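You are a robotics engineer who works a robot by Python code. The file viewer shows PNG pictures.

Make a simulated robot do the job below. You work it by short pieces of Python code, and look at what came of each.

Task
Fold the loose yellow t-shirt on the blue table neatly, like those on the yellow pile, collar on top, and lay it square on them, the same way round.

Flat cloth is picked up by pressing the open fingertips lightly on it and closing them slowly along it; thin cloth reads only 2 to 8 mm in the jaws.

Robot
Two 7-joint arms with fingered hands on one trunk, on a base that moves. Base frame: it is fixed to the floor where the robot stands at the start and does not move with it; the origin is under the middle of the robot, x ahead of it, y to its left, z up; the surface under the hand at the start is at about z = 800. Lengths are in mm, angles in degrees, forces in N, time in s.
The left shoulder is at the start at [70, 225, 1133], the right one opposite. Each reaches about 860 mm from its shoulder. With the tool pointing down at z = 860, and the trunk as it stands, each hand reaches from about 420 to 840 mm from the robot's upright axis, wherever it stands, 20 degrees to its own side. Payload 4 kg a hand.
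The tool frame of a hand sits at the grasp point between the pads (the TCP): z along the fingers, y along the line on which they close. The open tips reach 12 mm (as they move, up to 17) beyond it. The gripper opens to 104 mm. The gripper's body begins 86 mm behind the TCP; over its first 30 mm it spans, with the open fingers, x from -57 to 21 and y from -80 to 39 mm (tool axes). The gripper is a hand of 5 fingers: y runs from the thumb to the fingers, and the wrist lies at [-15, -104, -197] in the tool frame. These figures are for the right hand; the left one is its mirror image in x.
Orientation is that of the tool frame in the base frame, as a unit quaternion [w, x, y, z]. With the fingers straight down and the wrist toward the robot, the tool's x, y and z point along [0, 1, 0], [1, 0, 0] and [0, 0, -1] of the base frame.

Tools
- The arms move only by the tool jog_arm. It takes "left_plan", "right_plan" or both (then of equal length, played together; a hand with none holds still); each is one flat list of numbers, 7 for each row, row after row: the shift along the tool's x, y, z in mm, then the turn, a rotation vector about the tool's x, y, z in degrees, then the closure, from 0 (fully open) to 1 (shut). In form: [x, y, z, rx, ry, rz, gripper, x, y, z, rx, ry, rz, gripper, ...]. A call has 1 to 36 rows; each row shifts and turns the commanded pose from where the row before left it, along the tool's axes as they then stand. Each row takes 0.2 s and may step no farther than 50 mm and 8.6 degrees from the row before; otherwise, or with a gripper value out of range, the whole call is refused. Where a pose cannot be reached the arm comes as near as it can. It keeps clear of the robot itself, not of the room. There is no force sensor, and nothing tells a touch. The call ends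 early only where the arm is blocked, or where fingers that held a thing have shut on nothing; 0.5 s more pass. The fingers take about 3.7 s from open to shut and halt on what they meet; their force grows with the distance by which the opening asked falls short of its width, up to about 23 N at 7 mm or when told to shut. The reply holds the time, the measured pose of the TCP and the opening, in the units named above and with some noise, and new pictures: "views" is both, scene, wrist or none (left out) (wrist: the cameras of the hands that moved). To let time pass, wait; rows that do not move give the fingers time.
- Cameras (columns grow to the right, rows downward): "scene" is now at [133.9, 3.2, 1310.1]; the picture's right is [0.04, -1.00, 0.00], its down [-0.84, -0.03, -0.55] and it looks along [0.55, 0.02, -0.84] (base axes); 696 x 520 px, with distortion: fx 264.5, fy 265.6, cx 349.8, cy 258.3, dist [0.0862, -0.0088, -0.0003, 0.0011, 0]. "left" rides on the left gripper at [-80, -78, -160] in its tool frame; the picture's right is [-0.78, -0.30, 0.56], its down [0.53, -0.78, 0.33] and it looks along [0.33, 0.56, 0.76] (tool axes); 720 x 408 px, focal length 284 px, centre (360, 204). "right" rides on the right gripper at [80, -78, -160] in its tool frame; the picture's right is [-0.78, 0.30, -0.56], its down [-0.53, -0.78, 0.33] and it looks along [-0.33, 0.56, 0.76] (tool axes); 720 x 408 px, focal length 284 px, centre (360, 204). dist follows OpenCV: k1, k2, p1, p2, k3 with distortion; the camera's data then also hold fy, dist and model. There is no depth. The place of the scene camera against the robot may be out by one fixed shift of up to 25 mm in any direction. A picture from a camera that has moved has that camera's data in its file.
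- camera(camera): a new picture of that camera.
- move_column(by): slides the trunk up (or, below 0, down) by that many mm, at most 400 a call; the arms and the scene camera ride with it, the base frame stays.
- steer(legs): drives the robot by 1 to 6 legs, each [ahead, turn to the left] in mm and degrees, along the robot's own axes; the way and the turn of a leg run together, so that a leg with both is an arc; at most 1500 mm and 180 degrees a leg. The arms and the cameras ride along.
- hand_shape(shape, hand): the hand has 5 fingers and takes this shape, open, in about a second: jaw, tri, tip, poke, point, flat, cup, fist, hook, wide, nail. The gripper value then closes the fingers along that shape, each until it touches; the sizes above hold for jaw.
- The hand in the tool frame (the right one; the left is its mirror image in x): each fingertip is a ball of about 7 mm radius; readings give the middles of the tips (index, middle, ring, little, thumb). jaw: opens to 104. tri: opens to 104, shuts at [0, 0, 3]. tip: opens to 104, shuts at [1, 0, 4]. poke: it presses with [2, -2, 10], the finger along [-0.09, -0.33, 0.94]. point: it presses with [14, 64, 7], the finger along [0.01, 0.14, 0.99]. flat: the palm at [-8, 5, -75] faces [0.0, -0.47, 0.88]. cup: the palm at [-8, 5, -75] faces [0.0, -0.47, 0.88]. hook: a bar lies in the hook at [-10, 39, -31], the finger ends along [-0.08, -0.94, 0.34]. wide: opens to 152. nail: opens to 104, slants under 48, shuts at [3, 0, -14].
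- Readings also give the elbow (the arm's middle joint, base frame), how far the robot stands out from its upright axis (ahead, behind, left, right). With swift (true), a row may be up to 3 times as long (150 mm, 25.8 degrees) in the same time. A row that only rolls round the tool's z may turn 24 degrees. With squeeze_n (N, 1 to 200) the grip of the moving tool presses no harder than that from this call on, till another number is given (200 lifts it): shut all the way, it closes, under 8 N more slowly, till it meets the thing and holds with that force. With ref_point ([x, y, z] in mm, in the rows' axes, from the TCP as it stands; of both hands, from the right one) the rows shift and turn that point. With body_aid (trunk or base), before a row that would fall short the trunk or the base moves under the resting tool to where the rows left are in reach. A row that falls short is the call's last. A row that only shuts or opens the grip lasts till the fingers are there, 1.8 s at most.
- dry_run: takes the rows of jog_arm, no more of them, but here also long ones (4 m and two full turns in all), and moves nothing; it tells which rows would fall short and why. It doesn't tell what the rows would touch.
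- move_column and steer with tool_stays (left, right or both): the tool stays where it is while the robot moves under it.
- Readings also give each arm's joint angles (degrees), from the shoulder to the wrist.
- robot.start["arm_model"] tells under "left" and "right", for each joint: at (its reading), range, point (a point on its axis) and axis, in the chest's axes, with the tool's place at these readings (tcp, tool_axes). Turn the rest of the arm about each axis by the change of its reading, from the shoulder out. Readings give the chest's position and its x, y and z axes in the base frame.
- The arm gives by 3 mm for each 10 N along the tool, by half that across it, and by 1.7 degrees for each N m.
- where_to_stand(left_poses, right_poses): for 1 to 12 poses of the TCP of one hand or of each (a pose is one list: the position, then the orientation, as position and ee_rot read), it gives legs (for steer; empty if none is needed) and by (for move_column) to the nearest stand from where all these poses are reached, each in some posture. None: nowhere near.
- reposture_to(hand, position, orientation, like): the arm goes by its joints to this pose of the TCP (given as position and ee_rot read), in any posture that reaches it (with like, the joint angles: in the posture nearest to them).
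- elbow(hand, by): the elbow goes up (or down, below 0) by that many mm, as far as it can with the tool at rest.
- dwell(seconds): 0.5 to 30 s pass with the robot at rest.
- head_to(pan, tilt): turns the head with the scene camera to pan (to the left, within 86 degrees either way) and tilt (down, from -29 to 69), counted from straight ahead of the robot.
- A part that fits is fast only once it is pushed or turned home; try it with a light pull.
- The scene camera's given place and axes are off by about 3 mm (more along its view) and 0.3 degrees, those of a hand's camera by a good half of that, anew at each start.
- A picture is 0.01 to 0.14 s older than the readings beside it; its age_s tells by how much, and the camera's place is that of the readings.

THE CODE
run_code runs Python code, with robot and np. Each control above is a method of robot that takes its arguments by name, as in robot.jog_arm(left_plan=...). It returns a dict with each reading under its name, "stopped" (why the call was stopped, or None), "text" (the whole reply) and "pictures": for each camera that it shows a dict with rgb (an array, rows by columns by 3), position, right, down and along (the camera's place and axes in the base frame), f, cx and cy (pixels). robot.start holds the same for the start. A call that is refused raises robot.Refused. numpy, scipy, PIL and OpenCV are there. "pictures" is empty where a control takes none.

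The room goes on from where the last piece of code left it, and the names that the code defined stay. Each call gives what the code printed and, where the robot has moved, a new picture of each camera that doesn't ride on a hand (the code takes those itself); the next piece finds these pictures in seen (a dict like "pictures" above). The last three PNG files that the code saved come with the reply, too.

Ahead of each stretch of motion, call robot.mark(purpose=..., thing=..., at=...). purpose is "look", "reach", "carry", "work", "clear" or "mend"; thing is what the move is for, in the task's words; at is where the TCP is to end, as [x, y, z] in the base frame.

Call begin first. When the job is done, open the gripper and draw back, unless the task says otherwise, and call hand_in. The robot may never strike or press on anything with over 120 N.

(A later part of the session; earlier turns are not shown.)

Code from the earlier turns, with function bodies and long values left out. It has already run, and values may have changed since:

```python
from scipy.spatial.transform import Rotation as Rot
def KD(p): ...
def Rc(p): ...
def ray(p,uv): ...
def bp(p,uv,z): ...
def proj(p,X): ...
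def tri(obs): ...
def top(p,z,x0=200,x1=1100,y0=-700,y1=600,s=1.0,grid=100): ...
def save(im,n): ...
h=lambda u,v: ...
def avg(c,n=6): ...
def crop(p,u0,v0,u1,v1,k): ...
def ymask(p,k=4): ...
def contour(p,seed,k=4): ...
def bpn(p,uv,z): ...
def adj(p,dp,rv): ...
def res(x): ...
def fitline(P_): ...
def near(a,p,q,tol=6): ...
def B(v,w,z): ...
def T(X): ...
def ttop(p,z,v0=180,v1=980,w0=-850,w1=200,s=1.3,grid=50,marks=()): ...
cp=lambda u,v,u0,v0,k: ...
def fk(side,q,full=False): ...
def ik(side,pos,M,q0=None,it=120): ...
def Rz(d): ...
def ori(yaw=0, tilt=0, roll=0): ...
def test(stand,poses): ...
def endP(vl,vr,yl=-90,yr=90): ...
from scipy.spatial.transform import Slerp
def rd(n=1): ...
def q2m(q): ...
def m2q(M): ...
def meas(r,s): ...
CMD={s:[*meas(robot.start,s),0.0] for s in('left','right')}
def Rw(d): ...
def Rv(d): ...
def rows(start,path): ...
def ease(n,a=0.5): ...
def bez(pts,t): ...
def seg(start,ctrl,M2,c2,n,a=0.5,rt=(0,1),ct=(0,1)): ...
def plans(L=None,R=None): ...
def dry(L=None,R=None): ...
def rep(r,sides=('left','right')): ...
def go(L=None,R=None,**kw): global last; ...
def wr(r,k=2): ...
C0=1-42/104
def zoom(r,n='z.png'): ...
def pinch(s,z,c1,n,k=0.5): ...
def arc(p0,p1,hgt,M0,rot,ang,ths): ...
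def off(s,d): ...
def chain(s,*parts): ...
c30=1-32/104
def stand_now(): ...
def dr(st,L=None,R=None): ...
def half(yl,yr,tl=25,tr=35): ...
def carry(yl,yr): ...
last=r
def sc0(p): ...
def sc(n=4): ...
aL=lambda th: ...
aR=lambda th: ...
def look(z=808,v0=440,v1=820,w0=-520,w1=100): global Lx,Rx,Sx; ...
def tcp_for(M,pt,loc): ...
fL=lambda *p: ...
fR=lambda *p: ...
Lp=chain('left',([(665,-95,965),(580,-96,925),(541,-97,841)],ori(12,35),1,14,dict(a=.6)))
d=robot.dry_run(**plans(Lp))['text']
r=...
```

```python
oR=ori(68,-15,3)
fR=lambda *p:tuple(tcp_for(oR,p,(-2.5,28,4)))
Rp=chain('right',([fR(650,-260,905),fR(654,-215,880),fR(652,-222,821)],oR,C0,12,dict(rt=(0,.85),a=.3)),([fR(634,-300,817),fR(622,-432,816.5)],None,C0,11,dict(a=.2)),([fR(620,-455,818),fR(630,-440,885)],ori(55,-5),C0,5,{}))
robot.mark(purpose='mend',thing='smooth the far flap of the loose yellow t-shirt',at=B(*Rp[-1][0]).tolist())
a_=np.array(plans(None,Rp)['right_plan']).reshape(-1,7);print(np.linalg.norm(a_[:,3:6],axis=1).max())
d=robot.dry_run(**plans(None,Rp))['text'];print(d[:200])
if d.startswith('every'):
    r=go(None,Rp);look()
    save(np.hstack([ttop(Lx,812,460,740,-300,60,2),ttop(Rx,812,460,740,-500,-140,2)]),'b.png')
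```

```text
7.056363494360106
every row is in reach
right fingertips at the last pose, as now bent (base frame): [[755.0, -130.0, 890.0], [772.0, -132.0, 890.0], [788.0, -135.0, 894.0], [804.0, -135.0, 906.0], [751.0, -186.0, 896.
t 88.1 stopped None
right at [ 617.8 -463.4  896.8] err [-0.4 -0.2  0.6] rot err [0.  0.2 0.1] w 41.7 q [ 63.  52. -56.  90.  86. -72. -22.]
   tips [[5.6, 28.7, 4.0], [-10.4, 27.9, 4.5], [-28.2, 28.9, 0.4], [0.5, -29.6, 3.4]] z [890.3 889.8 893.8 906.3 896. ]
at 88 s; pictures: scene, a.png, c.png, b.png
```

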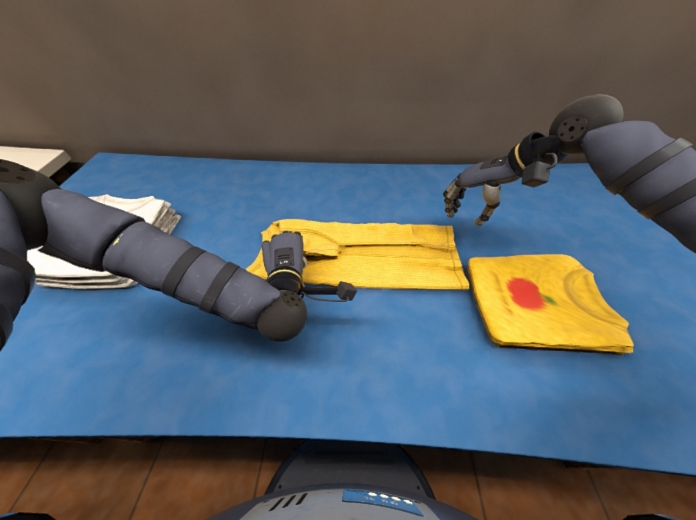

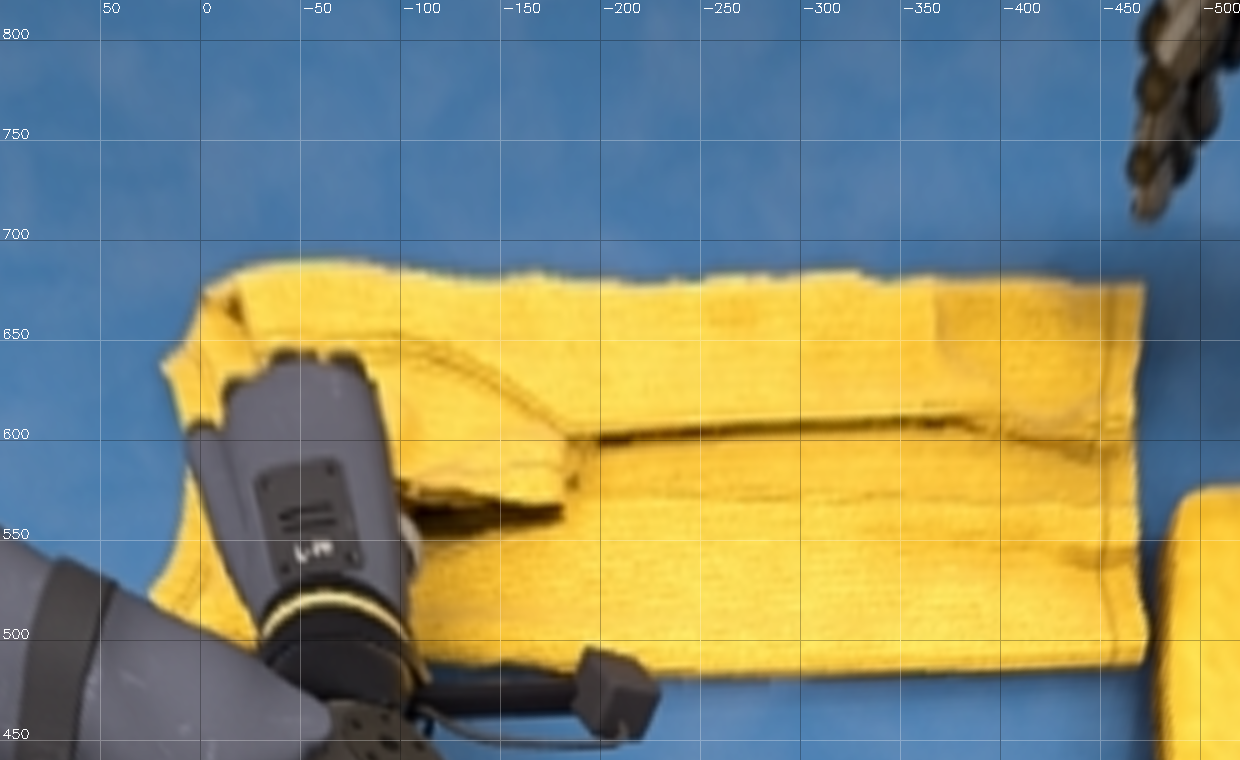

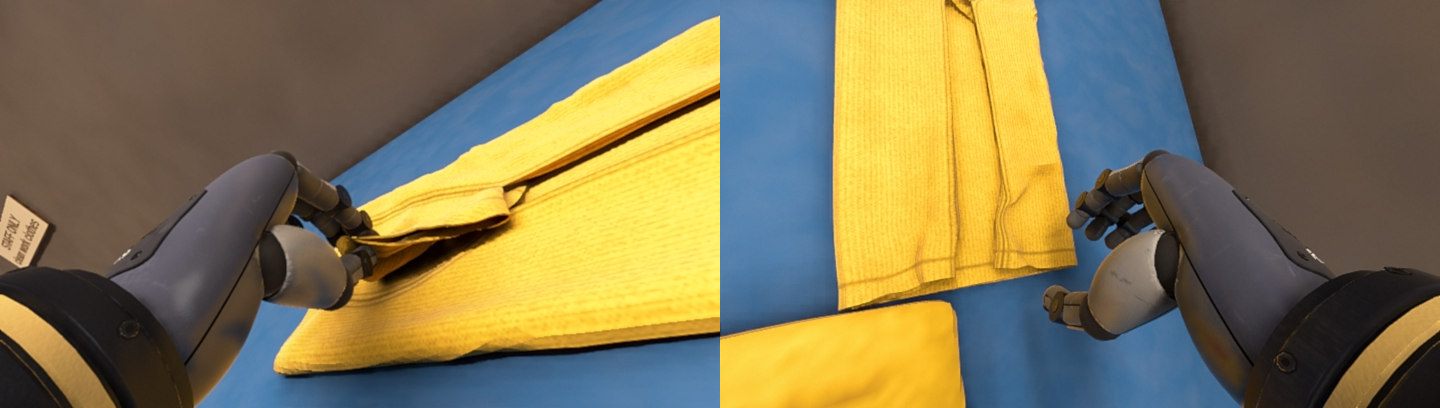

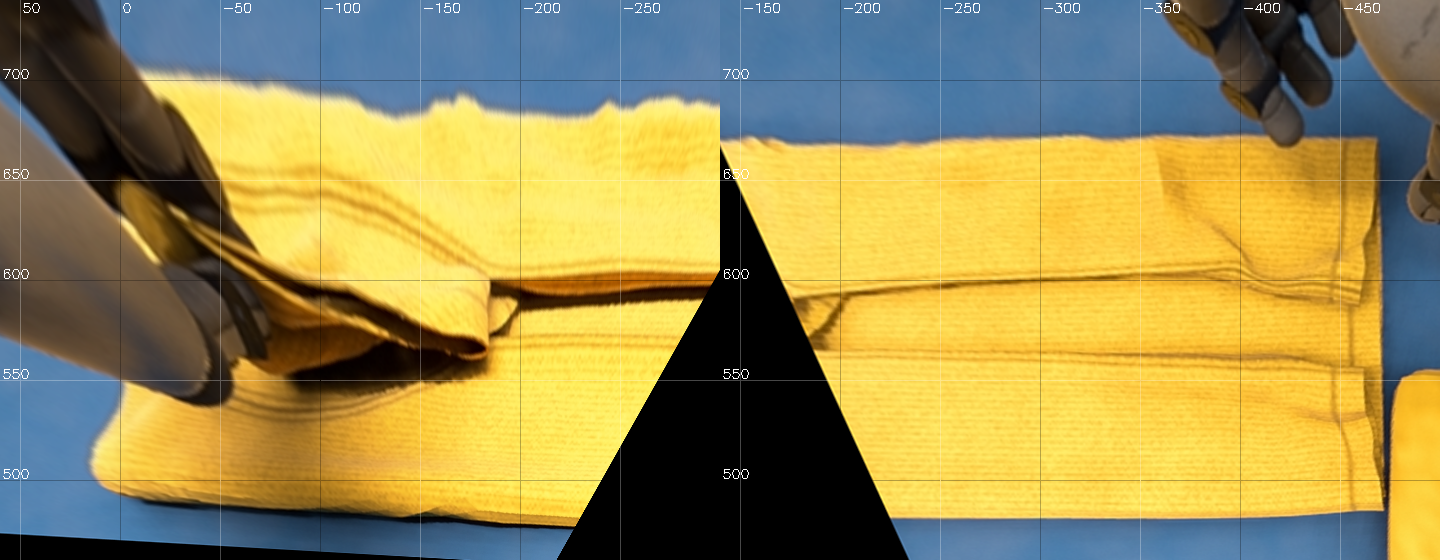

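```python
Lp=chain('left',([(533,-103,838)],None,1,2,{}),([(531,-103,839)],None,c30,5,{}),([(503,-103,836)],ori(10,17),c30,4,dict(a=0)),([(470,-102,836),(468,-90,855),(480,-45,905)],ori(-15,0),c30,7,dict(a=.3)))
robot.mark(purpose='clear',thing='far sleeve of the loose yellow t-shirt',at=B(480,-45,905).tolist())
d=robot.dry_run(**plans(Lp))['text'];print(d[:200])
if d.startswith('every'):
    r=go(Lp,None);look()
    save(np.hstack([ttop(Lx,812,460,740,-300,60,2),ttop(Rx,812,460,740,-500,-140,2)]),'b.png')
```

```text
every row is in reach
left fingertips at the last pose, as now bent (base frame): [[466.0, 158.0, 900.0], [461.0, 176.0, 901.0], [453.0, 190.0, 905.0], [452.0, 205.0, 917.0], [454.0, 163.0, 905.0]]
t 92.9 stopped None
left at [480.4 -45.2 904.9] err [ 0.4 -0.2 -0.1] rot err [-0.2 -0.1 -0.3] w 34.2 q [ 112.   56. -122.  133.   53.  -55.   73.]
   tips [[-6.5, 23.0, 2.6], [10.6, 22.9, 3.9], [26.7, 23.2, 0.0], [0.1, -23.9, 2.1]] z [902.4 901.  904.9 917.  902.7]
at 93 s; pictures: scene, a.png, c.png, b.png
```

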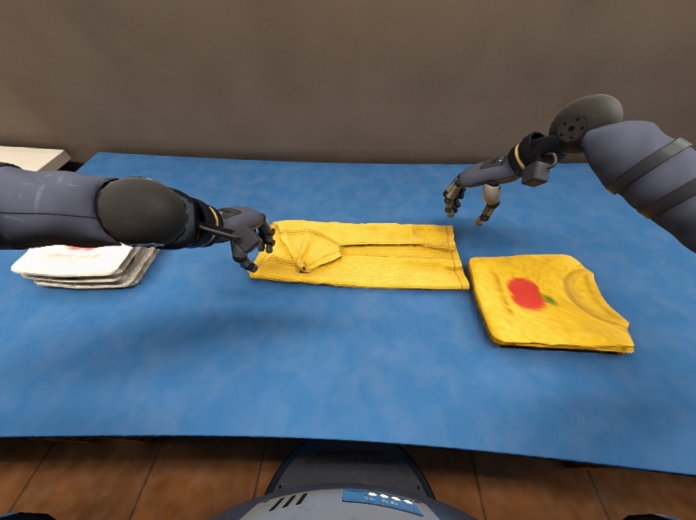

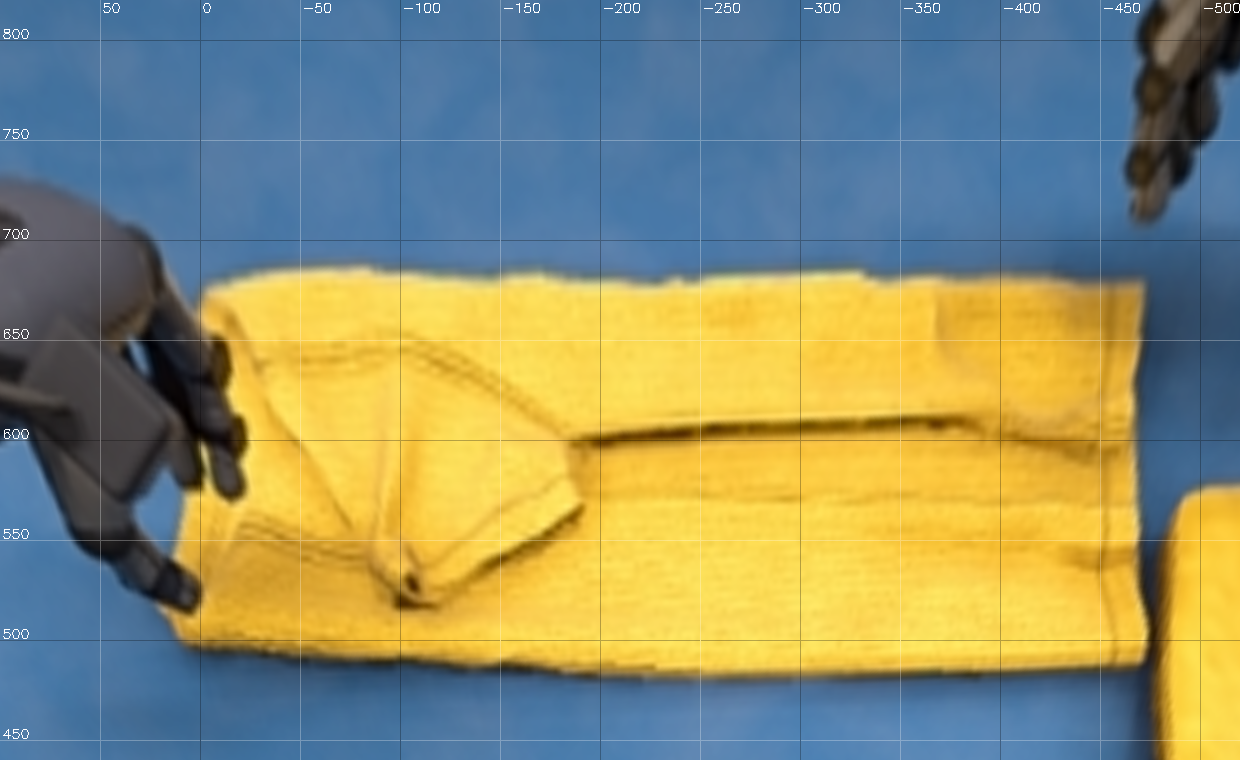

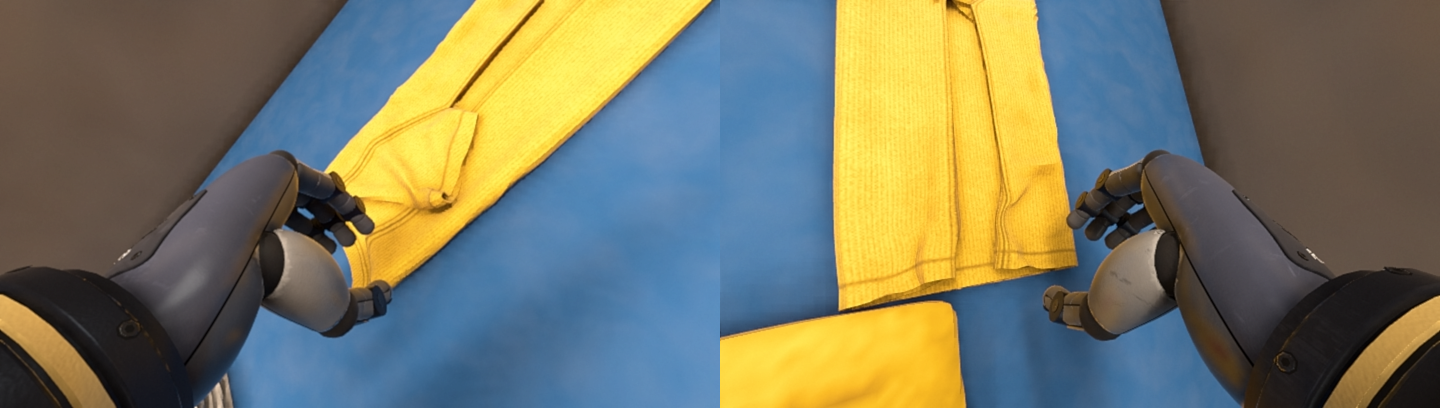

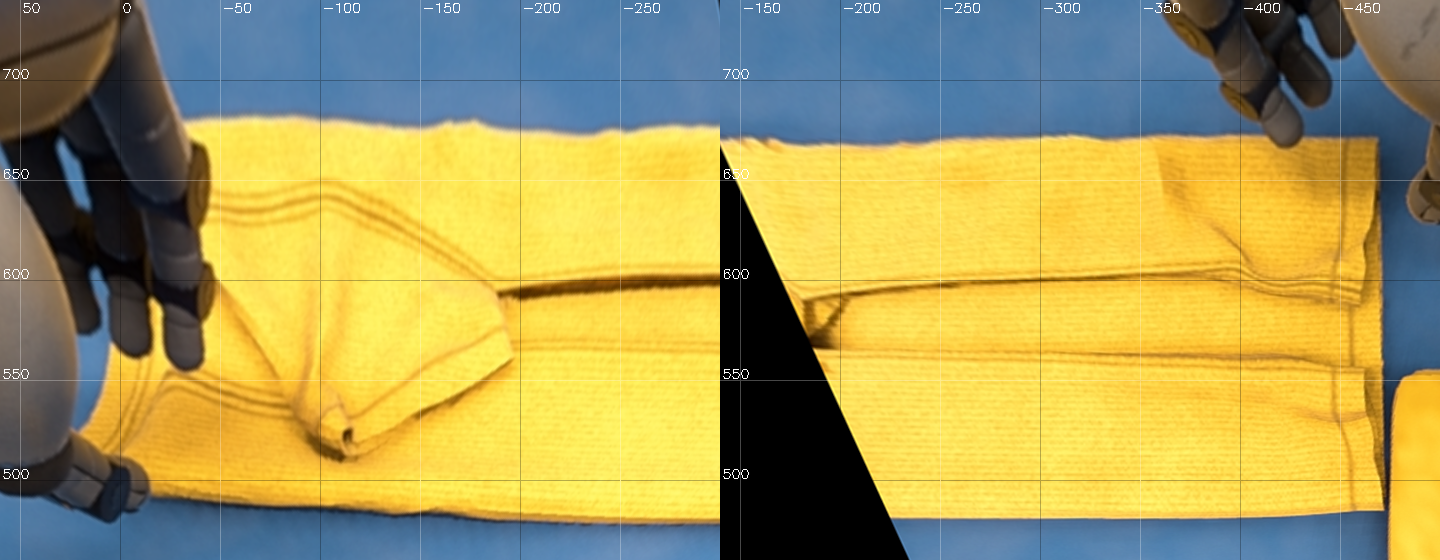

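```python
def half2(yl,yr,tl,tr,dz=0):
    oL_,oR_=ori(yl,0,-3),ori(yr,0,3)
    return ([((505,-14,880),oL_),((505,-14,812),oL_),((515,-28,812),oL_),((515,-35,930),oL_),((515,-190,1010),Rv(tl/2)@oL_),((512,-310,930),Rv(tl*.8)@oL_),((510,-385,848),Rv(tl)@oL_),((510,-440,848),Rv(tl*.7)@oL_)],
            [((656,-25,880),oR_),((656,-25,812),oR_),((647,-40,812),oR_),((647,-45,930),oR_),((647,-200,1010),Rv(tr/2)@oR_),((644,-310,930),Rv(tr*.8)@oR_),((642,-375,848),Rv(tr)@oR_),((642,-440,848),Rv(tr*.7)@oR_)])
st=stand_now();print(st)
for a_ in[(-55,58,30,30),(-62,62,30,30),(-55,50,35,35),(-70,65,35,35)]:
    print(a_,dr(st,*half2(*a_)))
```

```text
(np.float64(32.01096240400826), np.float64(-230.1084489669364), np.float64(2.2491738151644567), np.float64(1131.2))
(-55, 58, 30, 30) every row is in reach
(-62, 62, 30, 30) every row is in reach
(-55, 50, 35, 35) every row is in reach
(-70, 65, 35, 35) left hand would fall short: row 8 (row 8: the arm would meet the robot's body; short by 9.0 mm and 2.0 degrees)
at 93 s; pictures: scene
```

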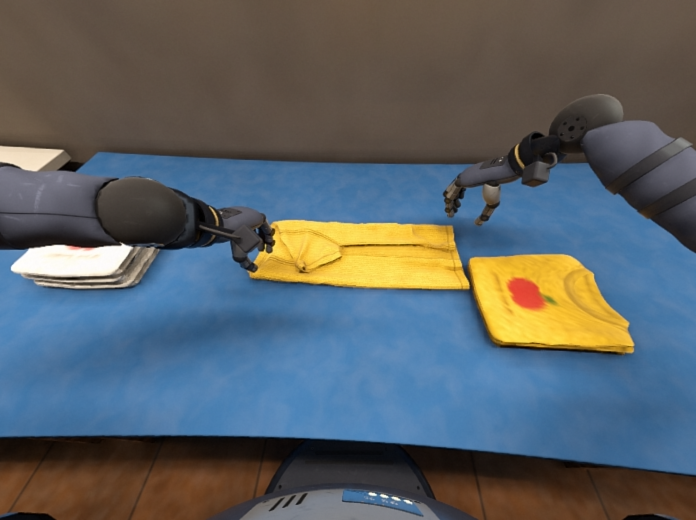

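```python
oL,oR=ori(-58,0,-3),ori(60,0,3);c48=1-48/104
Lp=chain('left',([(490,-25,900),(505,-14,885),(505,-14,850)],oL,c48,14,dict(rt=(0,.8),ct=(0,.4))))
Rp=chain('right',([(640,-200,920),(656,-25,915),(656,-25,850)],oR,c48,14,dict(ct=(0,.4))))
robot.mark(purpose='reach',thing='shoulders of the loose yellow t-shirt',at=B(656,-25,850).tolist())
dry(Lp,Rp)
d=robot.dry_run(**plans(Lp,Rp))['text']
def tipsxy(s):
    p,M=meas(last,s);return (np.array(last[s+'_fingertips'])@M.T+p)
if d.startswith('every'):
    r=go(Lp,Rp);Sx=sc();Lx,Rx=avg('left',3),avg('right',3)
    mk=[tuple(t[:2]) for s in('left','right') for t in tipsxy(s)[[0,1,2,4]]]
    save(np.hstack([ttop(p,810,450,720,-150,70,2.2,marks=mk) for p in(Lx,Rx,Sx)]),'b.png');save(np.hstack([Lx['rgb'],Rx['rgb']]),'c.png')
```

```text
left_plan 14 max step 6.6 4.8
right_plan 14 max step 41.2 0.7
every row is in reach
left fingertips at the last pose, as now bent (base frame): [[480.0, 184.0, 847.0], [489.0, 198.0, 845.0], [498.0, 212.0, 849.0], [509.0, 224.0, 860.0], [444.0, 215.0, 847.0]]
right fingertips at the last pose, as now bent (base frame): [[600.0, 284.0, 847.0], [617.0, 282.0, 846.0], [635.0, 282.0, 849.0], [650.0, 281.0, 860.0], [602.0, 226.0, 848.0]]
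t 96.1 stopped None
left at [505.7 -13.6 849.5] err [ 0.7  0.4 -0.5] rot err [-0.1  0.1  0. ] w 47.3 q [ 100.   61. -118.  110.  104.  -35.  -22.]
   tips [[-6.9, 29.8, 3.7], [10.9, 30.7, 3.9], [26.8, 30.9, -0.1], [0.9, -31.2, 3.4]] z [846.2 845.  848.1 859.1 846.1]
right at [655.7 -24.6 850.1] err [-0.3  0.4  0.1] rot err [ 0.1  0.5 -0.1] w 46.8 q [ 77. -10. -80.  40.  82. -52. -10.]
   tips [[5.9, 31.9, 4.0], [-11.5, 30.9, 4.3], [-28.4, 30.8, -0.2], [-0.5, -32.0, 3.3]] z [846.4 845.  848.5 859.1 846.9]
at 96 s; pictures: scene, b.png, c.png
```

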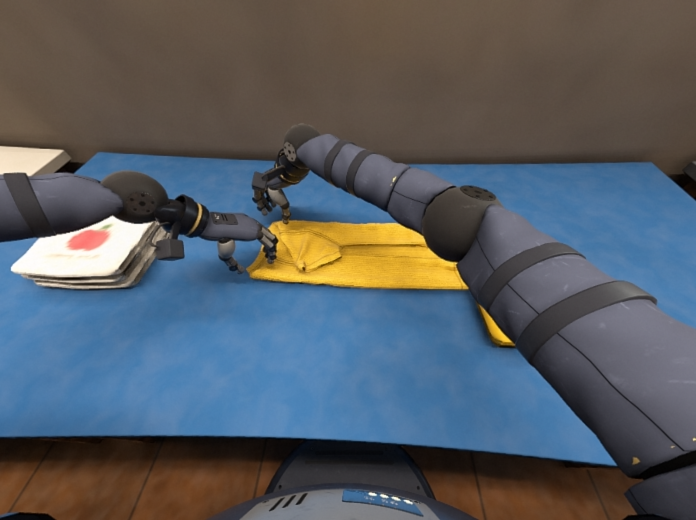

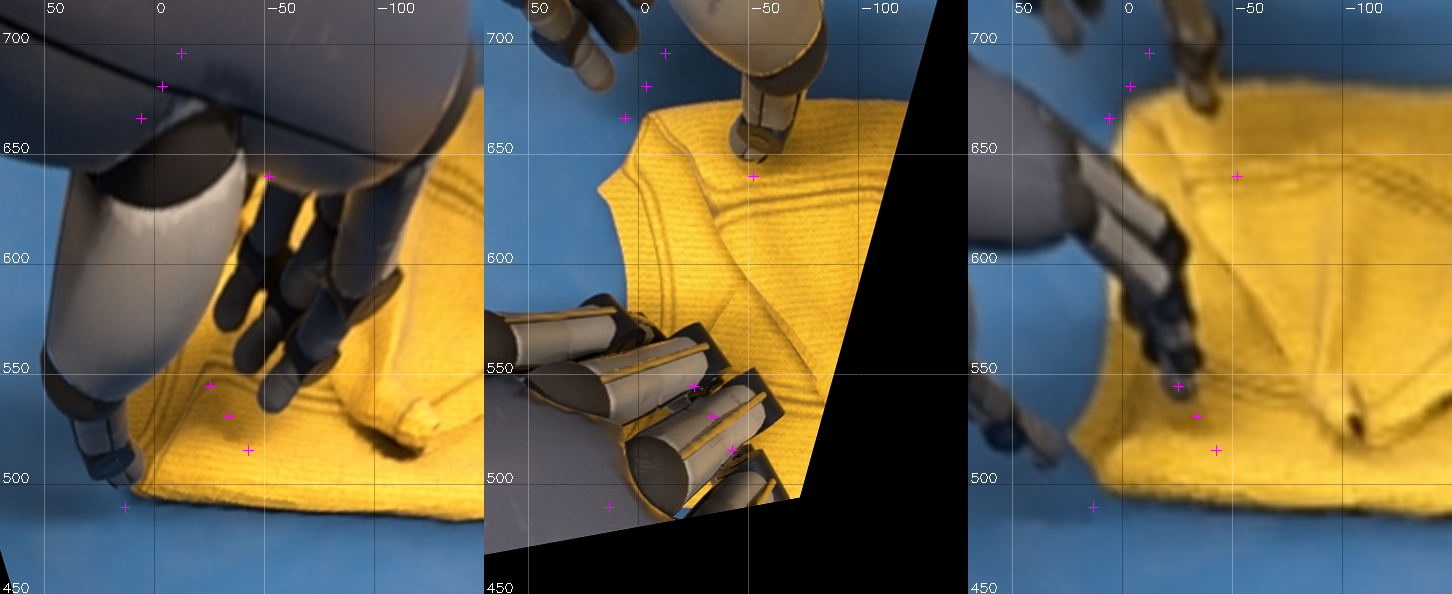

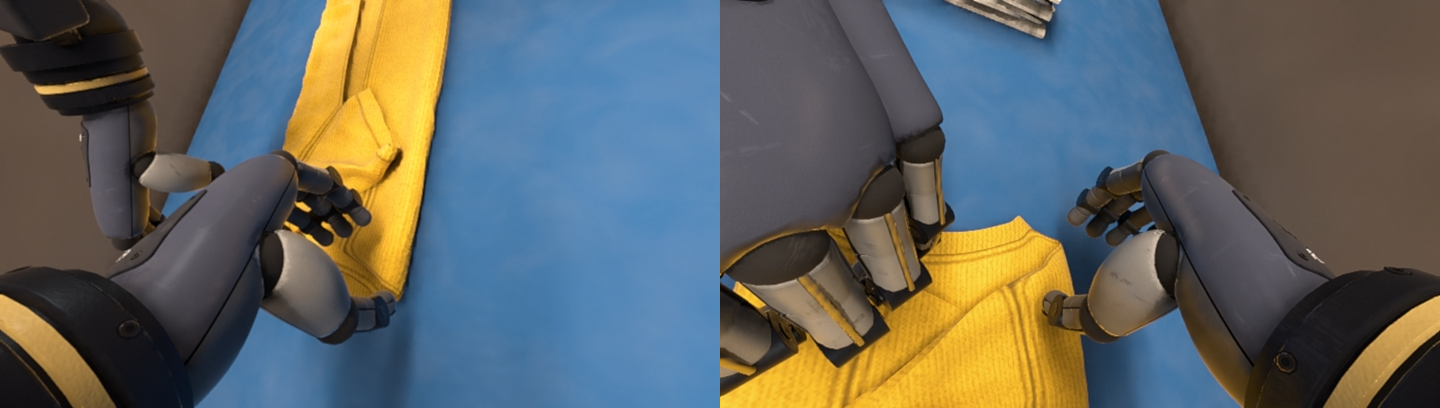

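```python
Lp=chain('left',([(506,-16,830),(506,-16,811.8)],None,c48,5,dict(a=.8)))
Rp=chain('right',([(652,-28,830),(652,-28,812.2)],None,c48,5,dict(a=.8)))
robot.mark(purpose='reach',thing='shoulders of the loose yellow t-shirt',at=B(652,-28,812).tolist())
r=go(Lp,Rp,views='wrist');zoom(r,'a.png')
eL=meas(r,'left')[0][2];eR=meas(r,'right')[0][2]
if eL<817 and eR<817:
    robot.mark(purpose='work',thing='pinch the shoulders of the loose yellow t-shirt',at=B(643,-44,812).tolist())
    Lp=pinch('left',811.6,1,14,.4);Rp=pinch('right',812,1,14,-.36)
    r=go(Lp+[Lp[-1]],Rp+[Rp[-1]],views='wrist');zoom(r)
    save(ttop(sc(),808,440,820,-520,100,2),'b.png')
```

```text
t 97.6 stopped None
left at [506.8 -16.7 814.6] err [ 0.8 -0.7  2.8] rot err [-0.3 -0.2  0. ] w 47.0 q [  95.   59. -119.  108.  102.  -30.  -22.]
   tips [[-6.9, 29.8, 3.7], [11.1, 29.6, 3.5], [26.8, 30.9, -0.1], [0.9, -31.2, 3.4]] z [811.4 810.7 813.5 824.6 811. ]
right at [651.2 -27.8 816. ] err [-0.8  0.2  3.8] rot err [ 0.   0.3 -0.1] w 47.6 q [ 75. -10. -85.  39.  84. -48. -11.]
   tips [[5.9, 31.9, 4.0], [-11.5, 30.9, 4.3], [-28.4, 30.8, -0.2], [-0.5, -32.0, 3.3]] z [812.3 811.  814.5 825.1 812.8]
t 101.2 stopped None
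left at [516.9 -33.  814. ] err [ 0.7 -0.7  2.4] rot err [-0.2 -0.1  0.1] w 10.6 q [  95.   56. -119.  106.  101.  -30.  -20.]
   tips [[-5.1, 11.9, 3.0], [11.0, 11.9, 1.9], [27.2, 8.5, -0.3], [-1.1, -3.4, -0.4]] z [811.3 811.6 812.9 823.8 814.4]
right at [642.3 -42.3 813.9] err [-1.   0.7  1.9] rot err [ 0.1  0.3 -0.1] w 8.4 q [ 75.  -5. -86.  48.  82. -47.  -6.]
   tips [[6.0, 13.2, 3.2], [-10.6, 10.2, 2.9], [-28.1, 7.2, 0.4], [1.1, -1.3, -0.9]] z [811.  810.4 811.9 823.6 814.9]
at 101 s; pictures: scene, a.png, z.png, b.png
```

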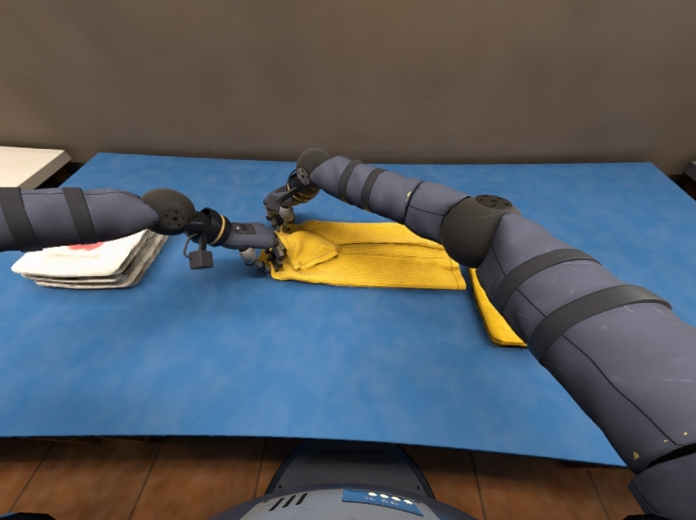

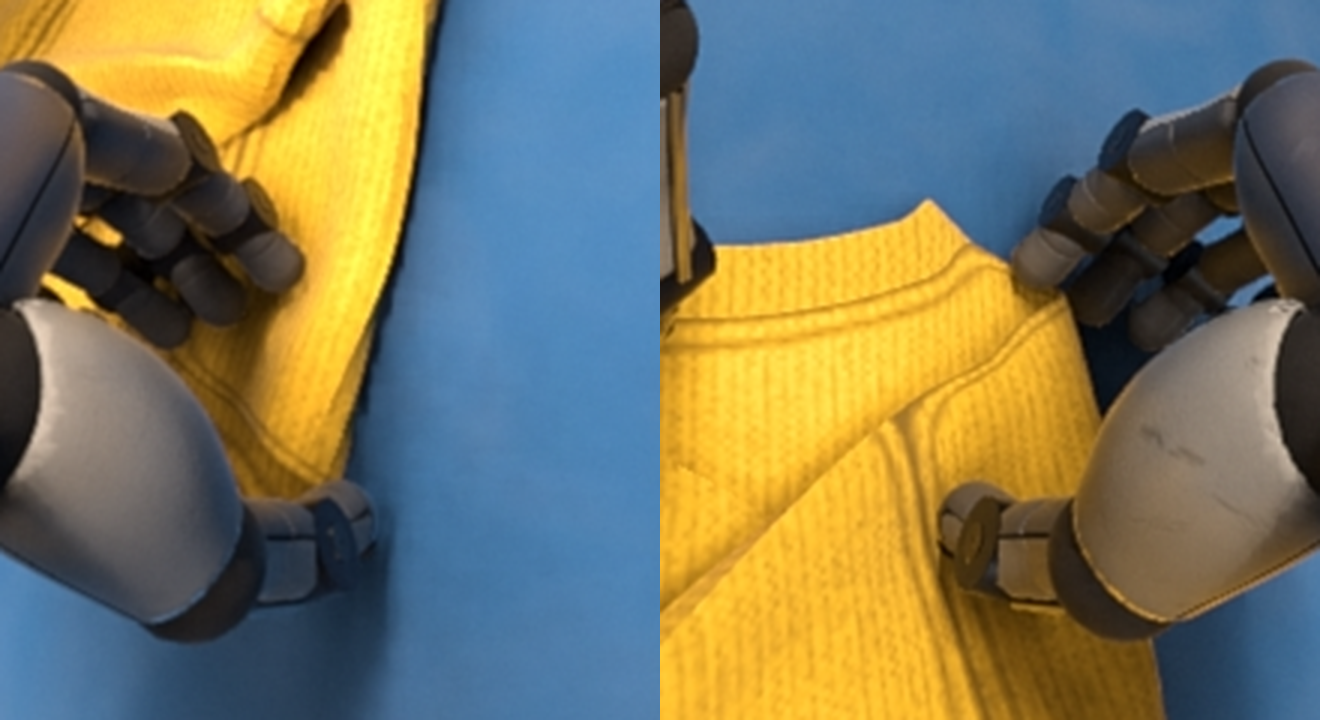

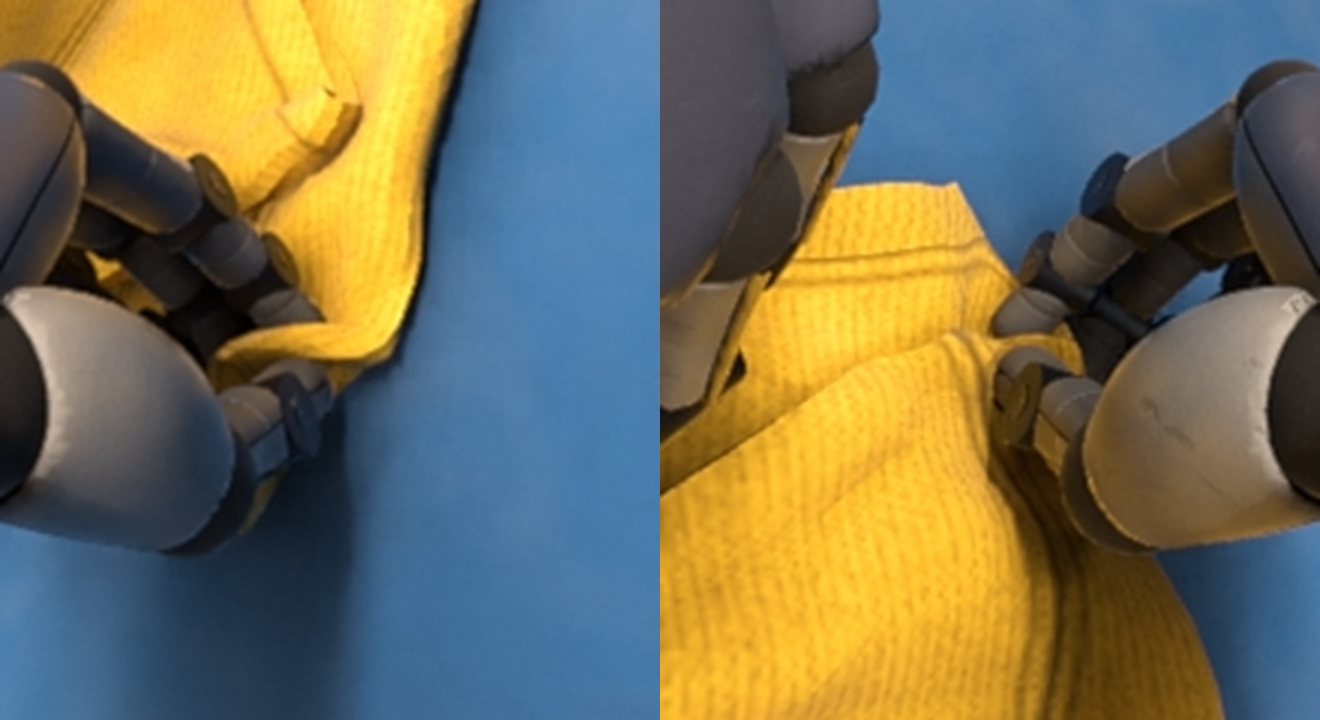

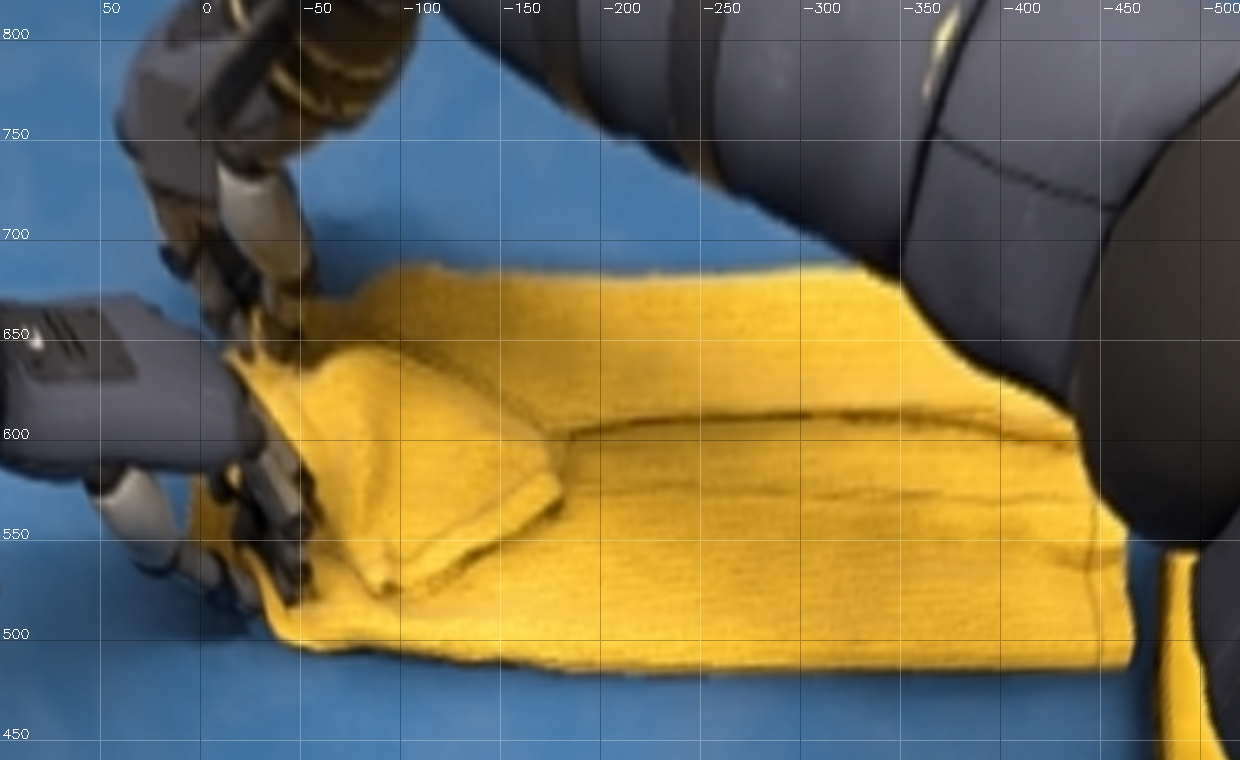

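```python
Lp=chain('left',([(515,-26,860),(514,-30,915)],Rv(4)@oL,1,9,dict(a=.6)))
Rp=chain('right',([(645,-35,860),(646,-39,915)],Rv(4)@oR,1,9,dict(a=.6)))
robot.mark(purpose='work',thing='fold the collar half of the loose yellow t-shirt onto the hem',at=B(644,-375,848).tolist())
r=go(Lp,Rp,views='wrist');zoom(r,'b.png');look()
```

```text
t 103.8 stopped None
left at [514.6 -30.  915.2] err [ 0.6 -0.   0.2] rot err [ 0.1 -0.1 -0.2] w 7.0 q [ 109.   57. -117.  112.  104.  -44.  -13.]
   tips [[-6.5, 11.5, 3.9], [10.6, 11.4, 2.6], [27.3, 6.5, -0.1], [-1.1, -3.0, 0.3]] z [910.7 911.8 914.6 926.3 915.1]
right at [645.4 -38.1 916. ] err [-0.6  0.9  1. ] rot err [-0.  -0.  -0.1] w 7.3 q [ 84.  -2. -84.  55.  87. -52.  -2.]
   tips [[5.4, 12.8, 3.9], [-10.6, 10.2, 2.9], [-28.1, 7.2, 0.4], [0.9, 0.3, -1.4]] z [913.4 912.8 913.6 925.  917.5]
at 104 s; pictures: scene, b.png, a.png, c.png
```

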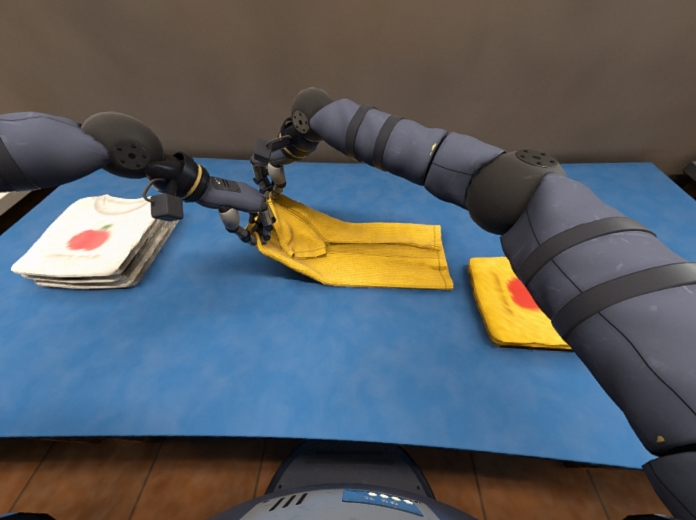

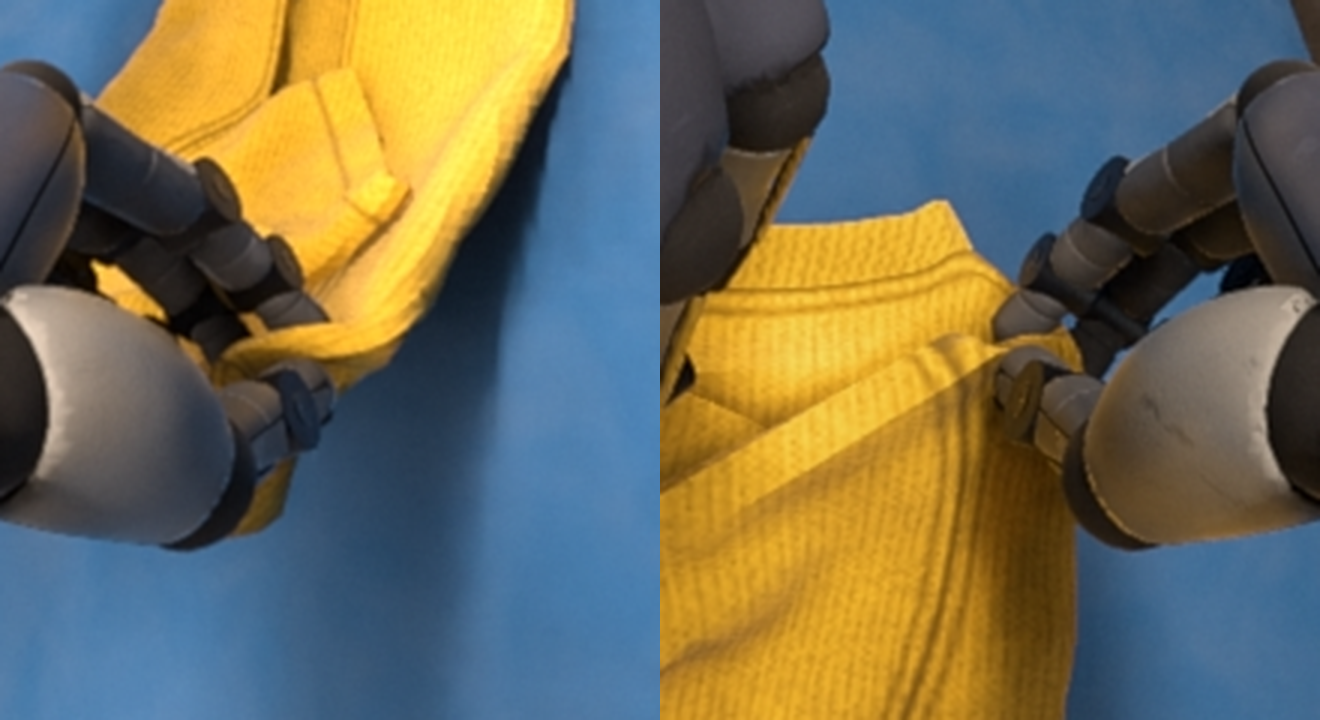

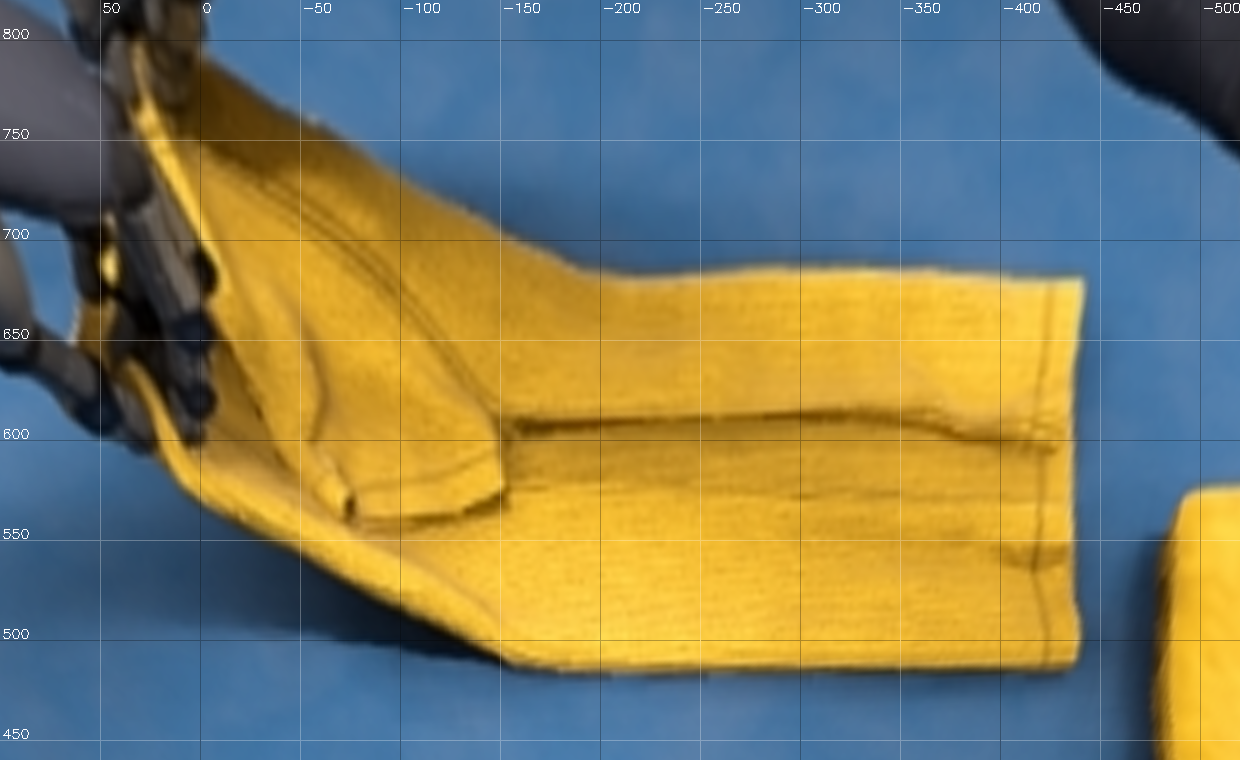

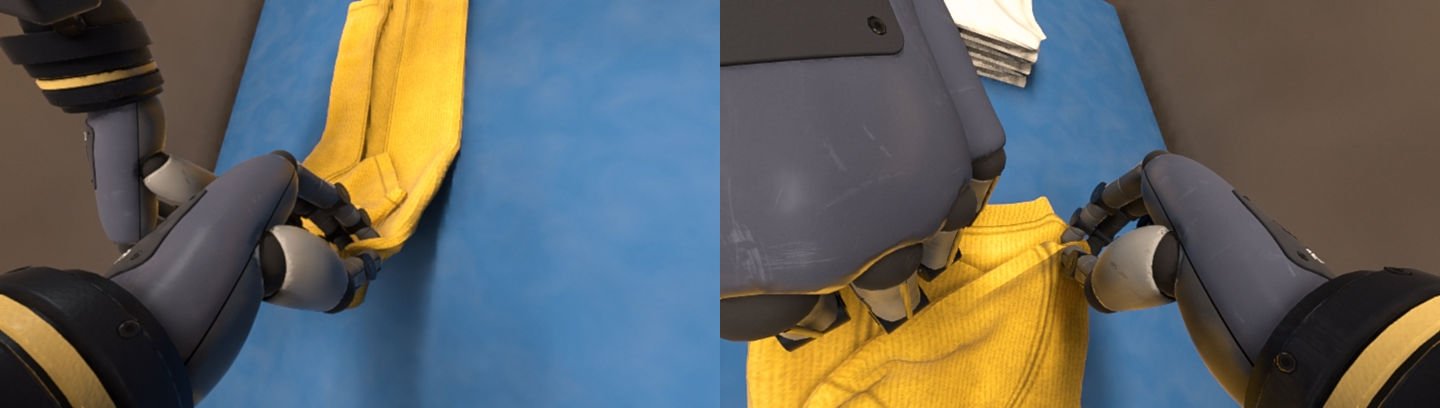

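```python
from scipy.interpolate import CubicSpline
def spl(s,way,M2,c,n,a=.5,rt=(0,1)):
    p,M,_=CMD[s];W=np.array([p]+[list(x) for x in way],float);d=np.r_[0,np.cumsum(np.linalg.norm(np.diff(W,axis=0),axis=1))]
    cs=CubicSpline(d,W,bc_type='natural');sl=Slerp([0,1],Rot.from_matrix([M,M2]))
    return [(cs(t*d[-1]),sl(float(np.clip((t-rt[0])/(rt[1]-rt[0]),0,1))).as_matrix(),c) for t in np.clip(ease(n,a),0,1)]
Lp=spl('left',[(513,-110,955),(511,-205,985)],Rv(18)@oL,1,11)
Rp=spl('right',[(645,-113,948),(645,-203,973)],Rv(18)@oR,1,11)
d=robot.dry_run(**plans(Lp,Rp))['text'];print(d[:100])
if d.startswith('every'):
    r=go(Lp,Rp,views='wrist');look();save(crop(Sx,230,100,500,320,5),'b.png')
```

```text
every row is in reach
left fingertips at the last pose, as now bent (base frame): [[556.0, 21.0, 978
t 106.8 stopped None
left at [ 511.8 -204.6  985. ] err [0.8 0.4 0. ] rot err [-0.3 -0.2 -0. ] w 7.0 q [ 120.   21. -113.  104.  102.  -54.   18.]
   tips [[-6.5, 11.5, 3.9], [10.6, 11.4, 2.6], [27.3, 6.5, -0.1], [-1.1, -3.0, 0.3]] z [977.6 980.8 986.5 999.3 985.4]
right at [ 645.2 -202.1  973.5] err [0.2 0.9 0.5] rot err [-0.   0.1  0.1] w 6.7 q [ 78.  29. -71.  81.  98. -51. -11.]
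   tips [[7.4, 12.1, 4.2], [-11.5, 9.5, 2.9], [-28.1, 7.2, 0.4], [2.3, -0.2, -0.7]] z [974.3 970.9 969.3 978.6 974.6]
at 108 s; pictures: scene, a.png, c.png, b.png
```

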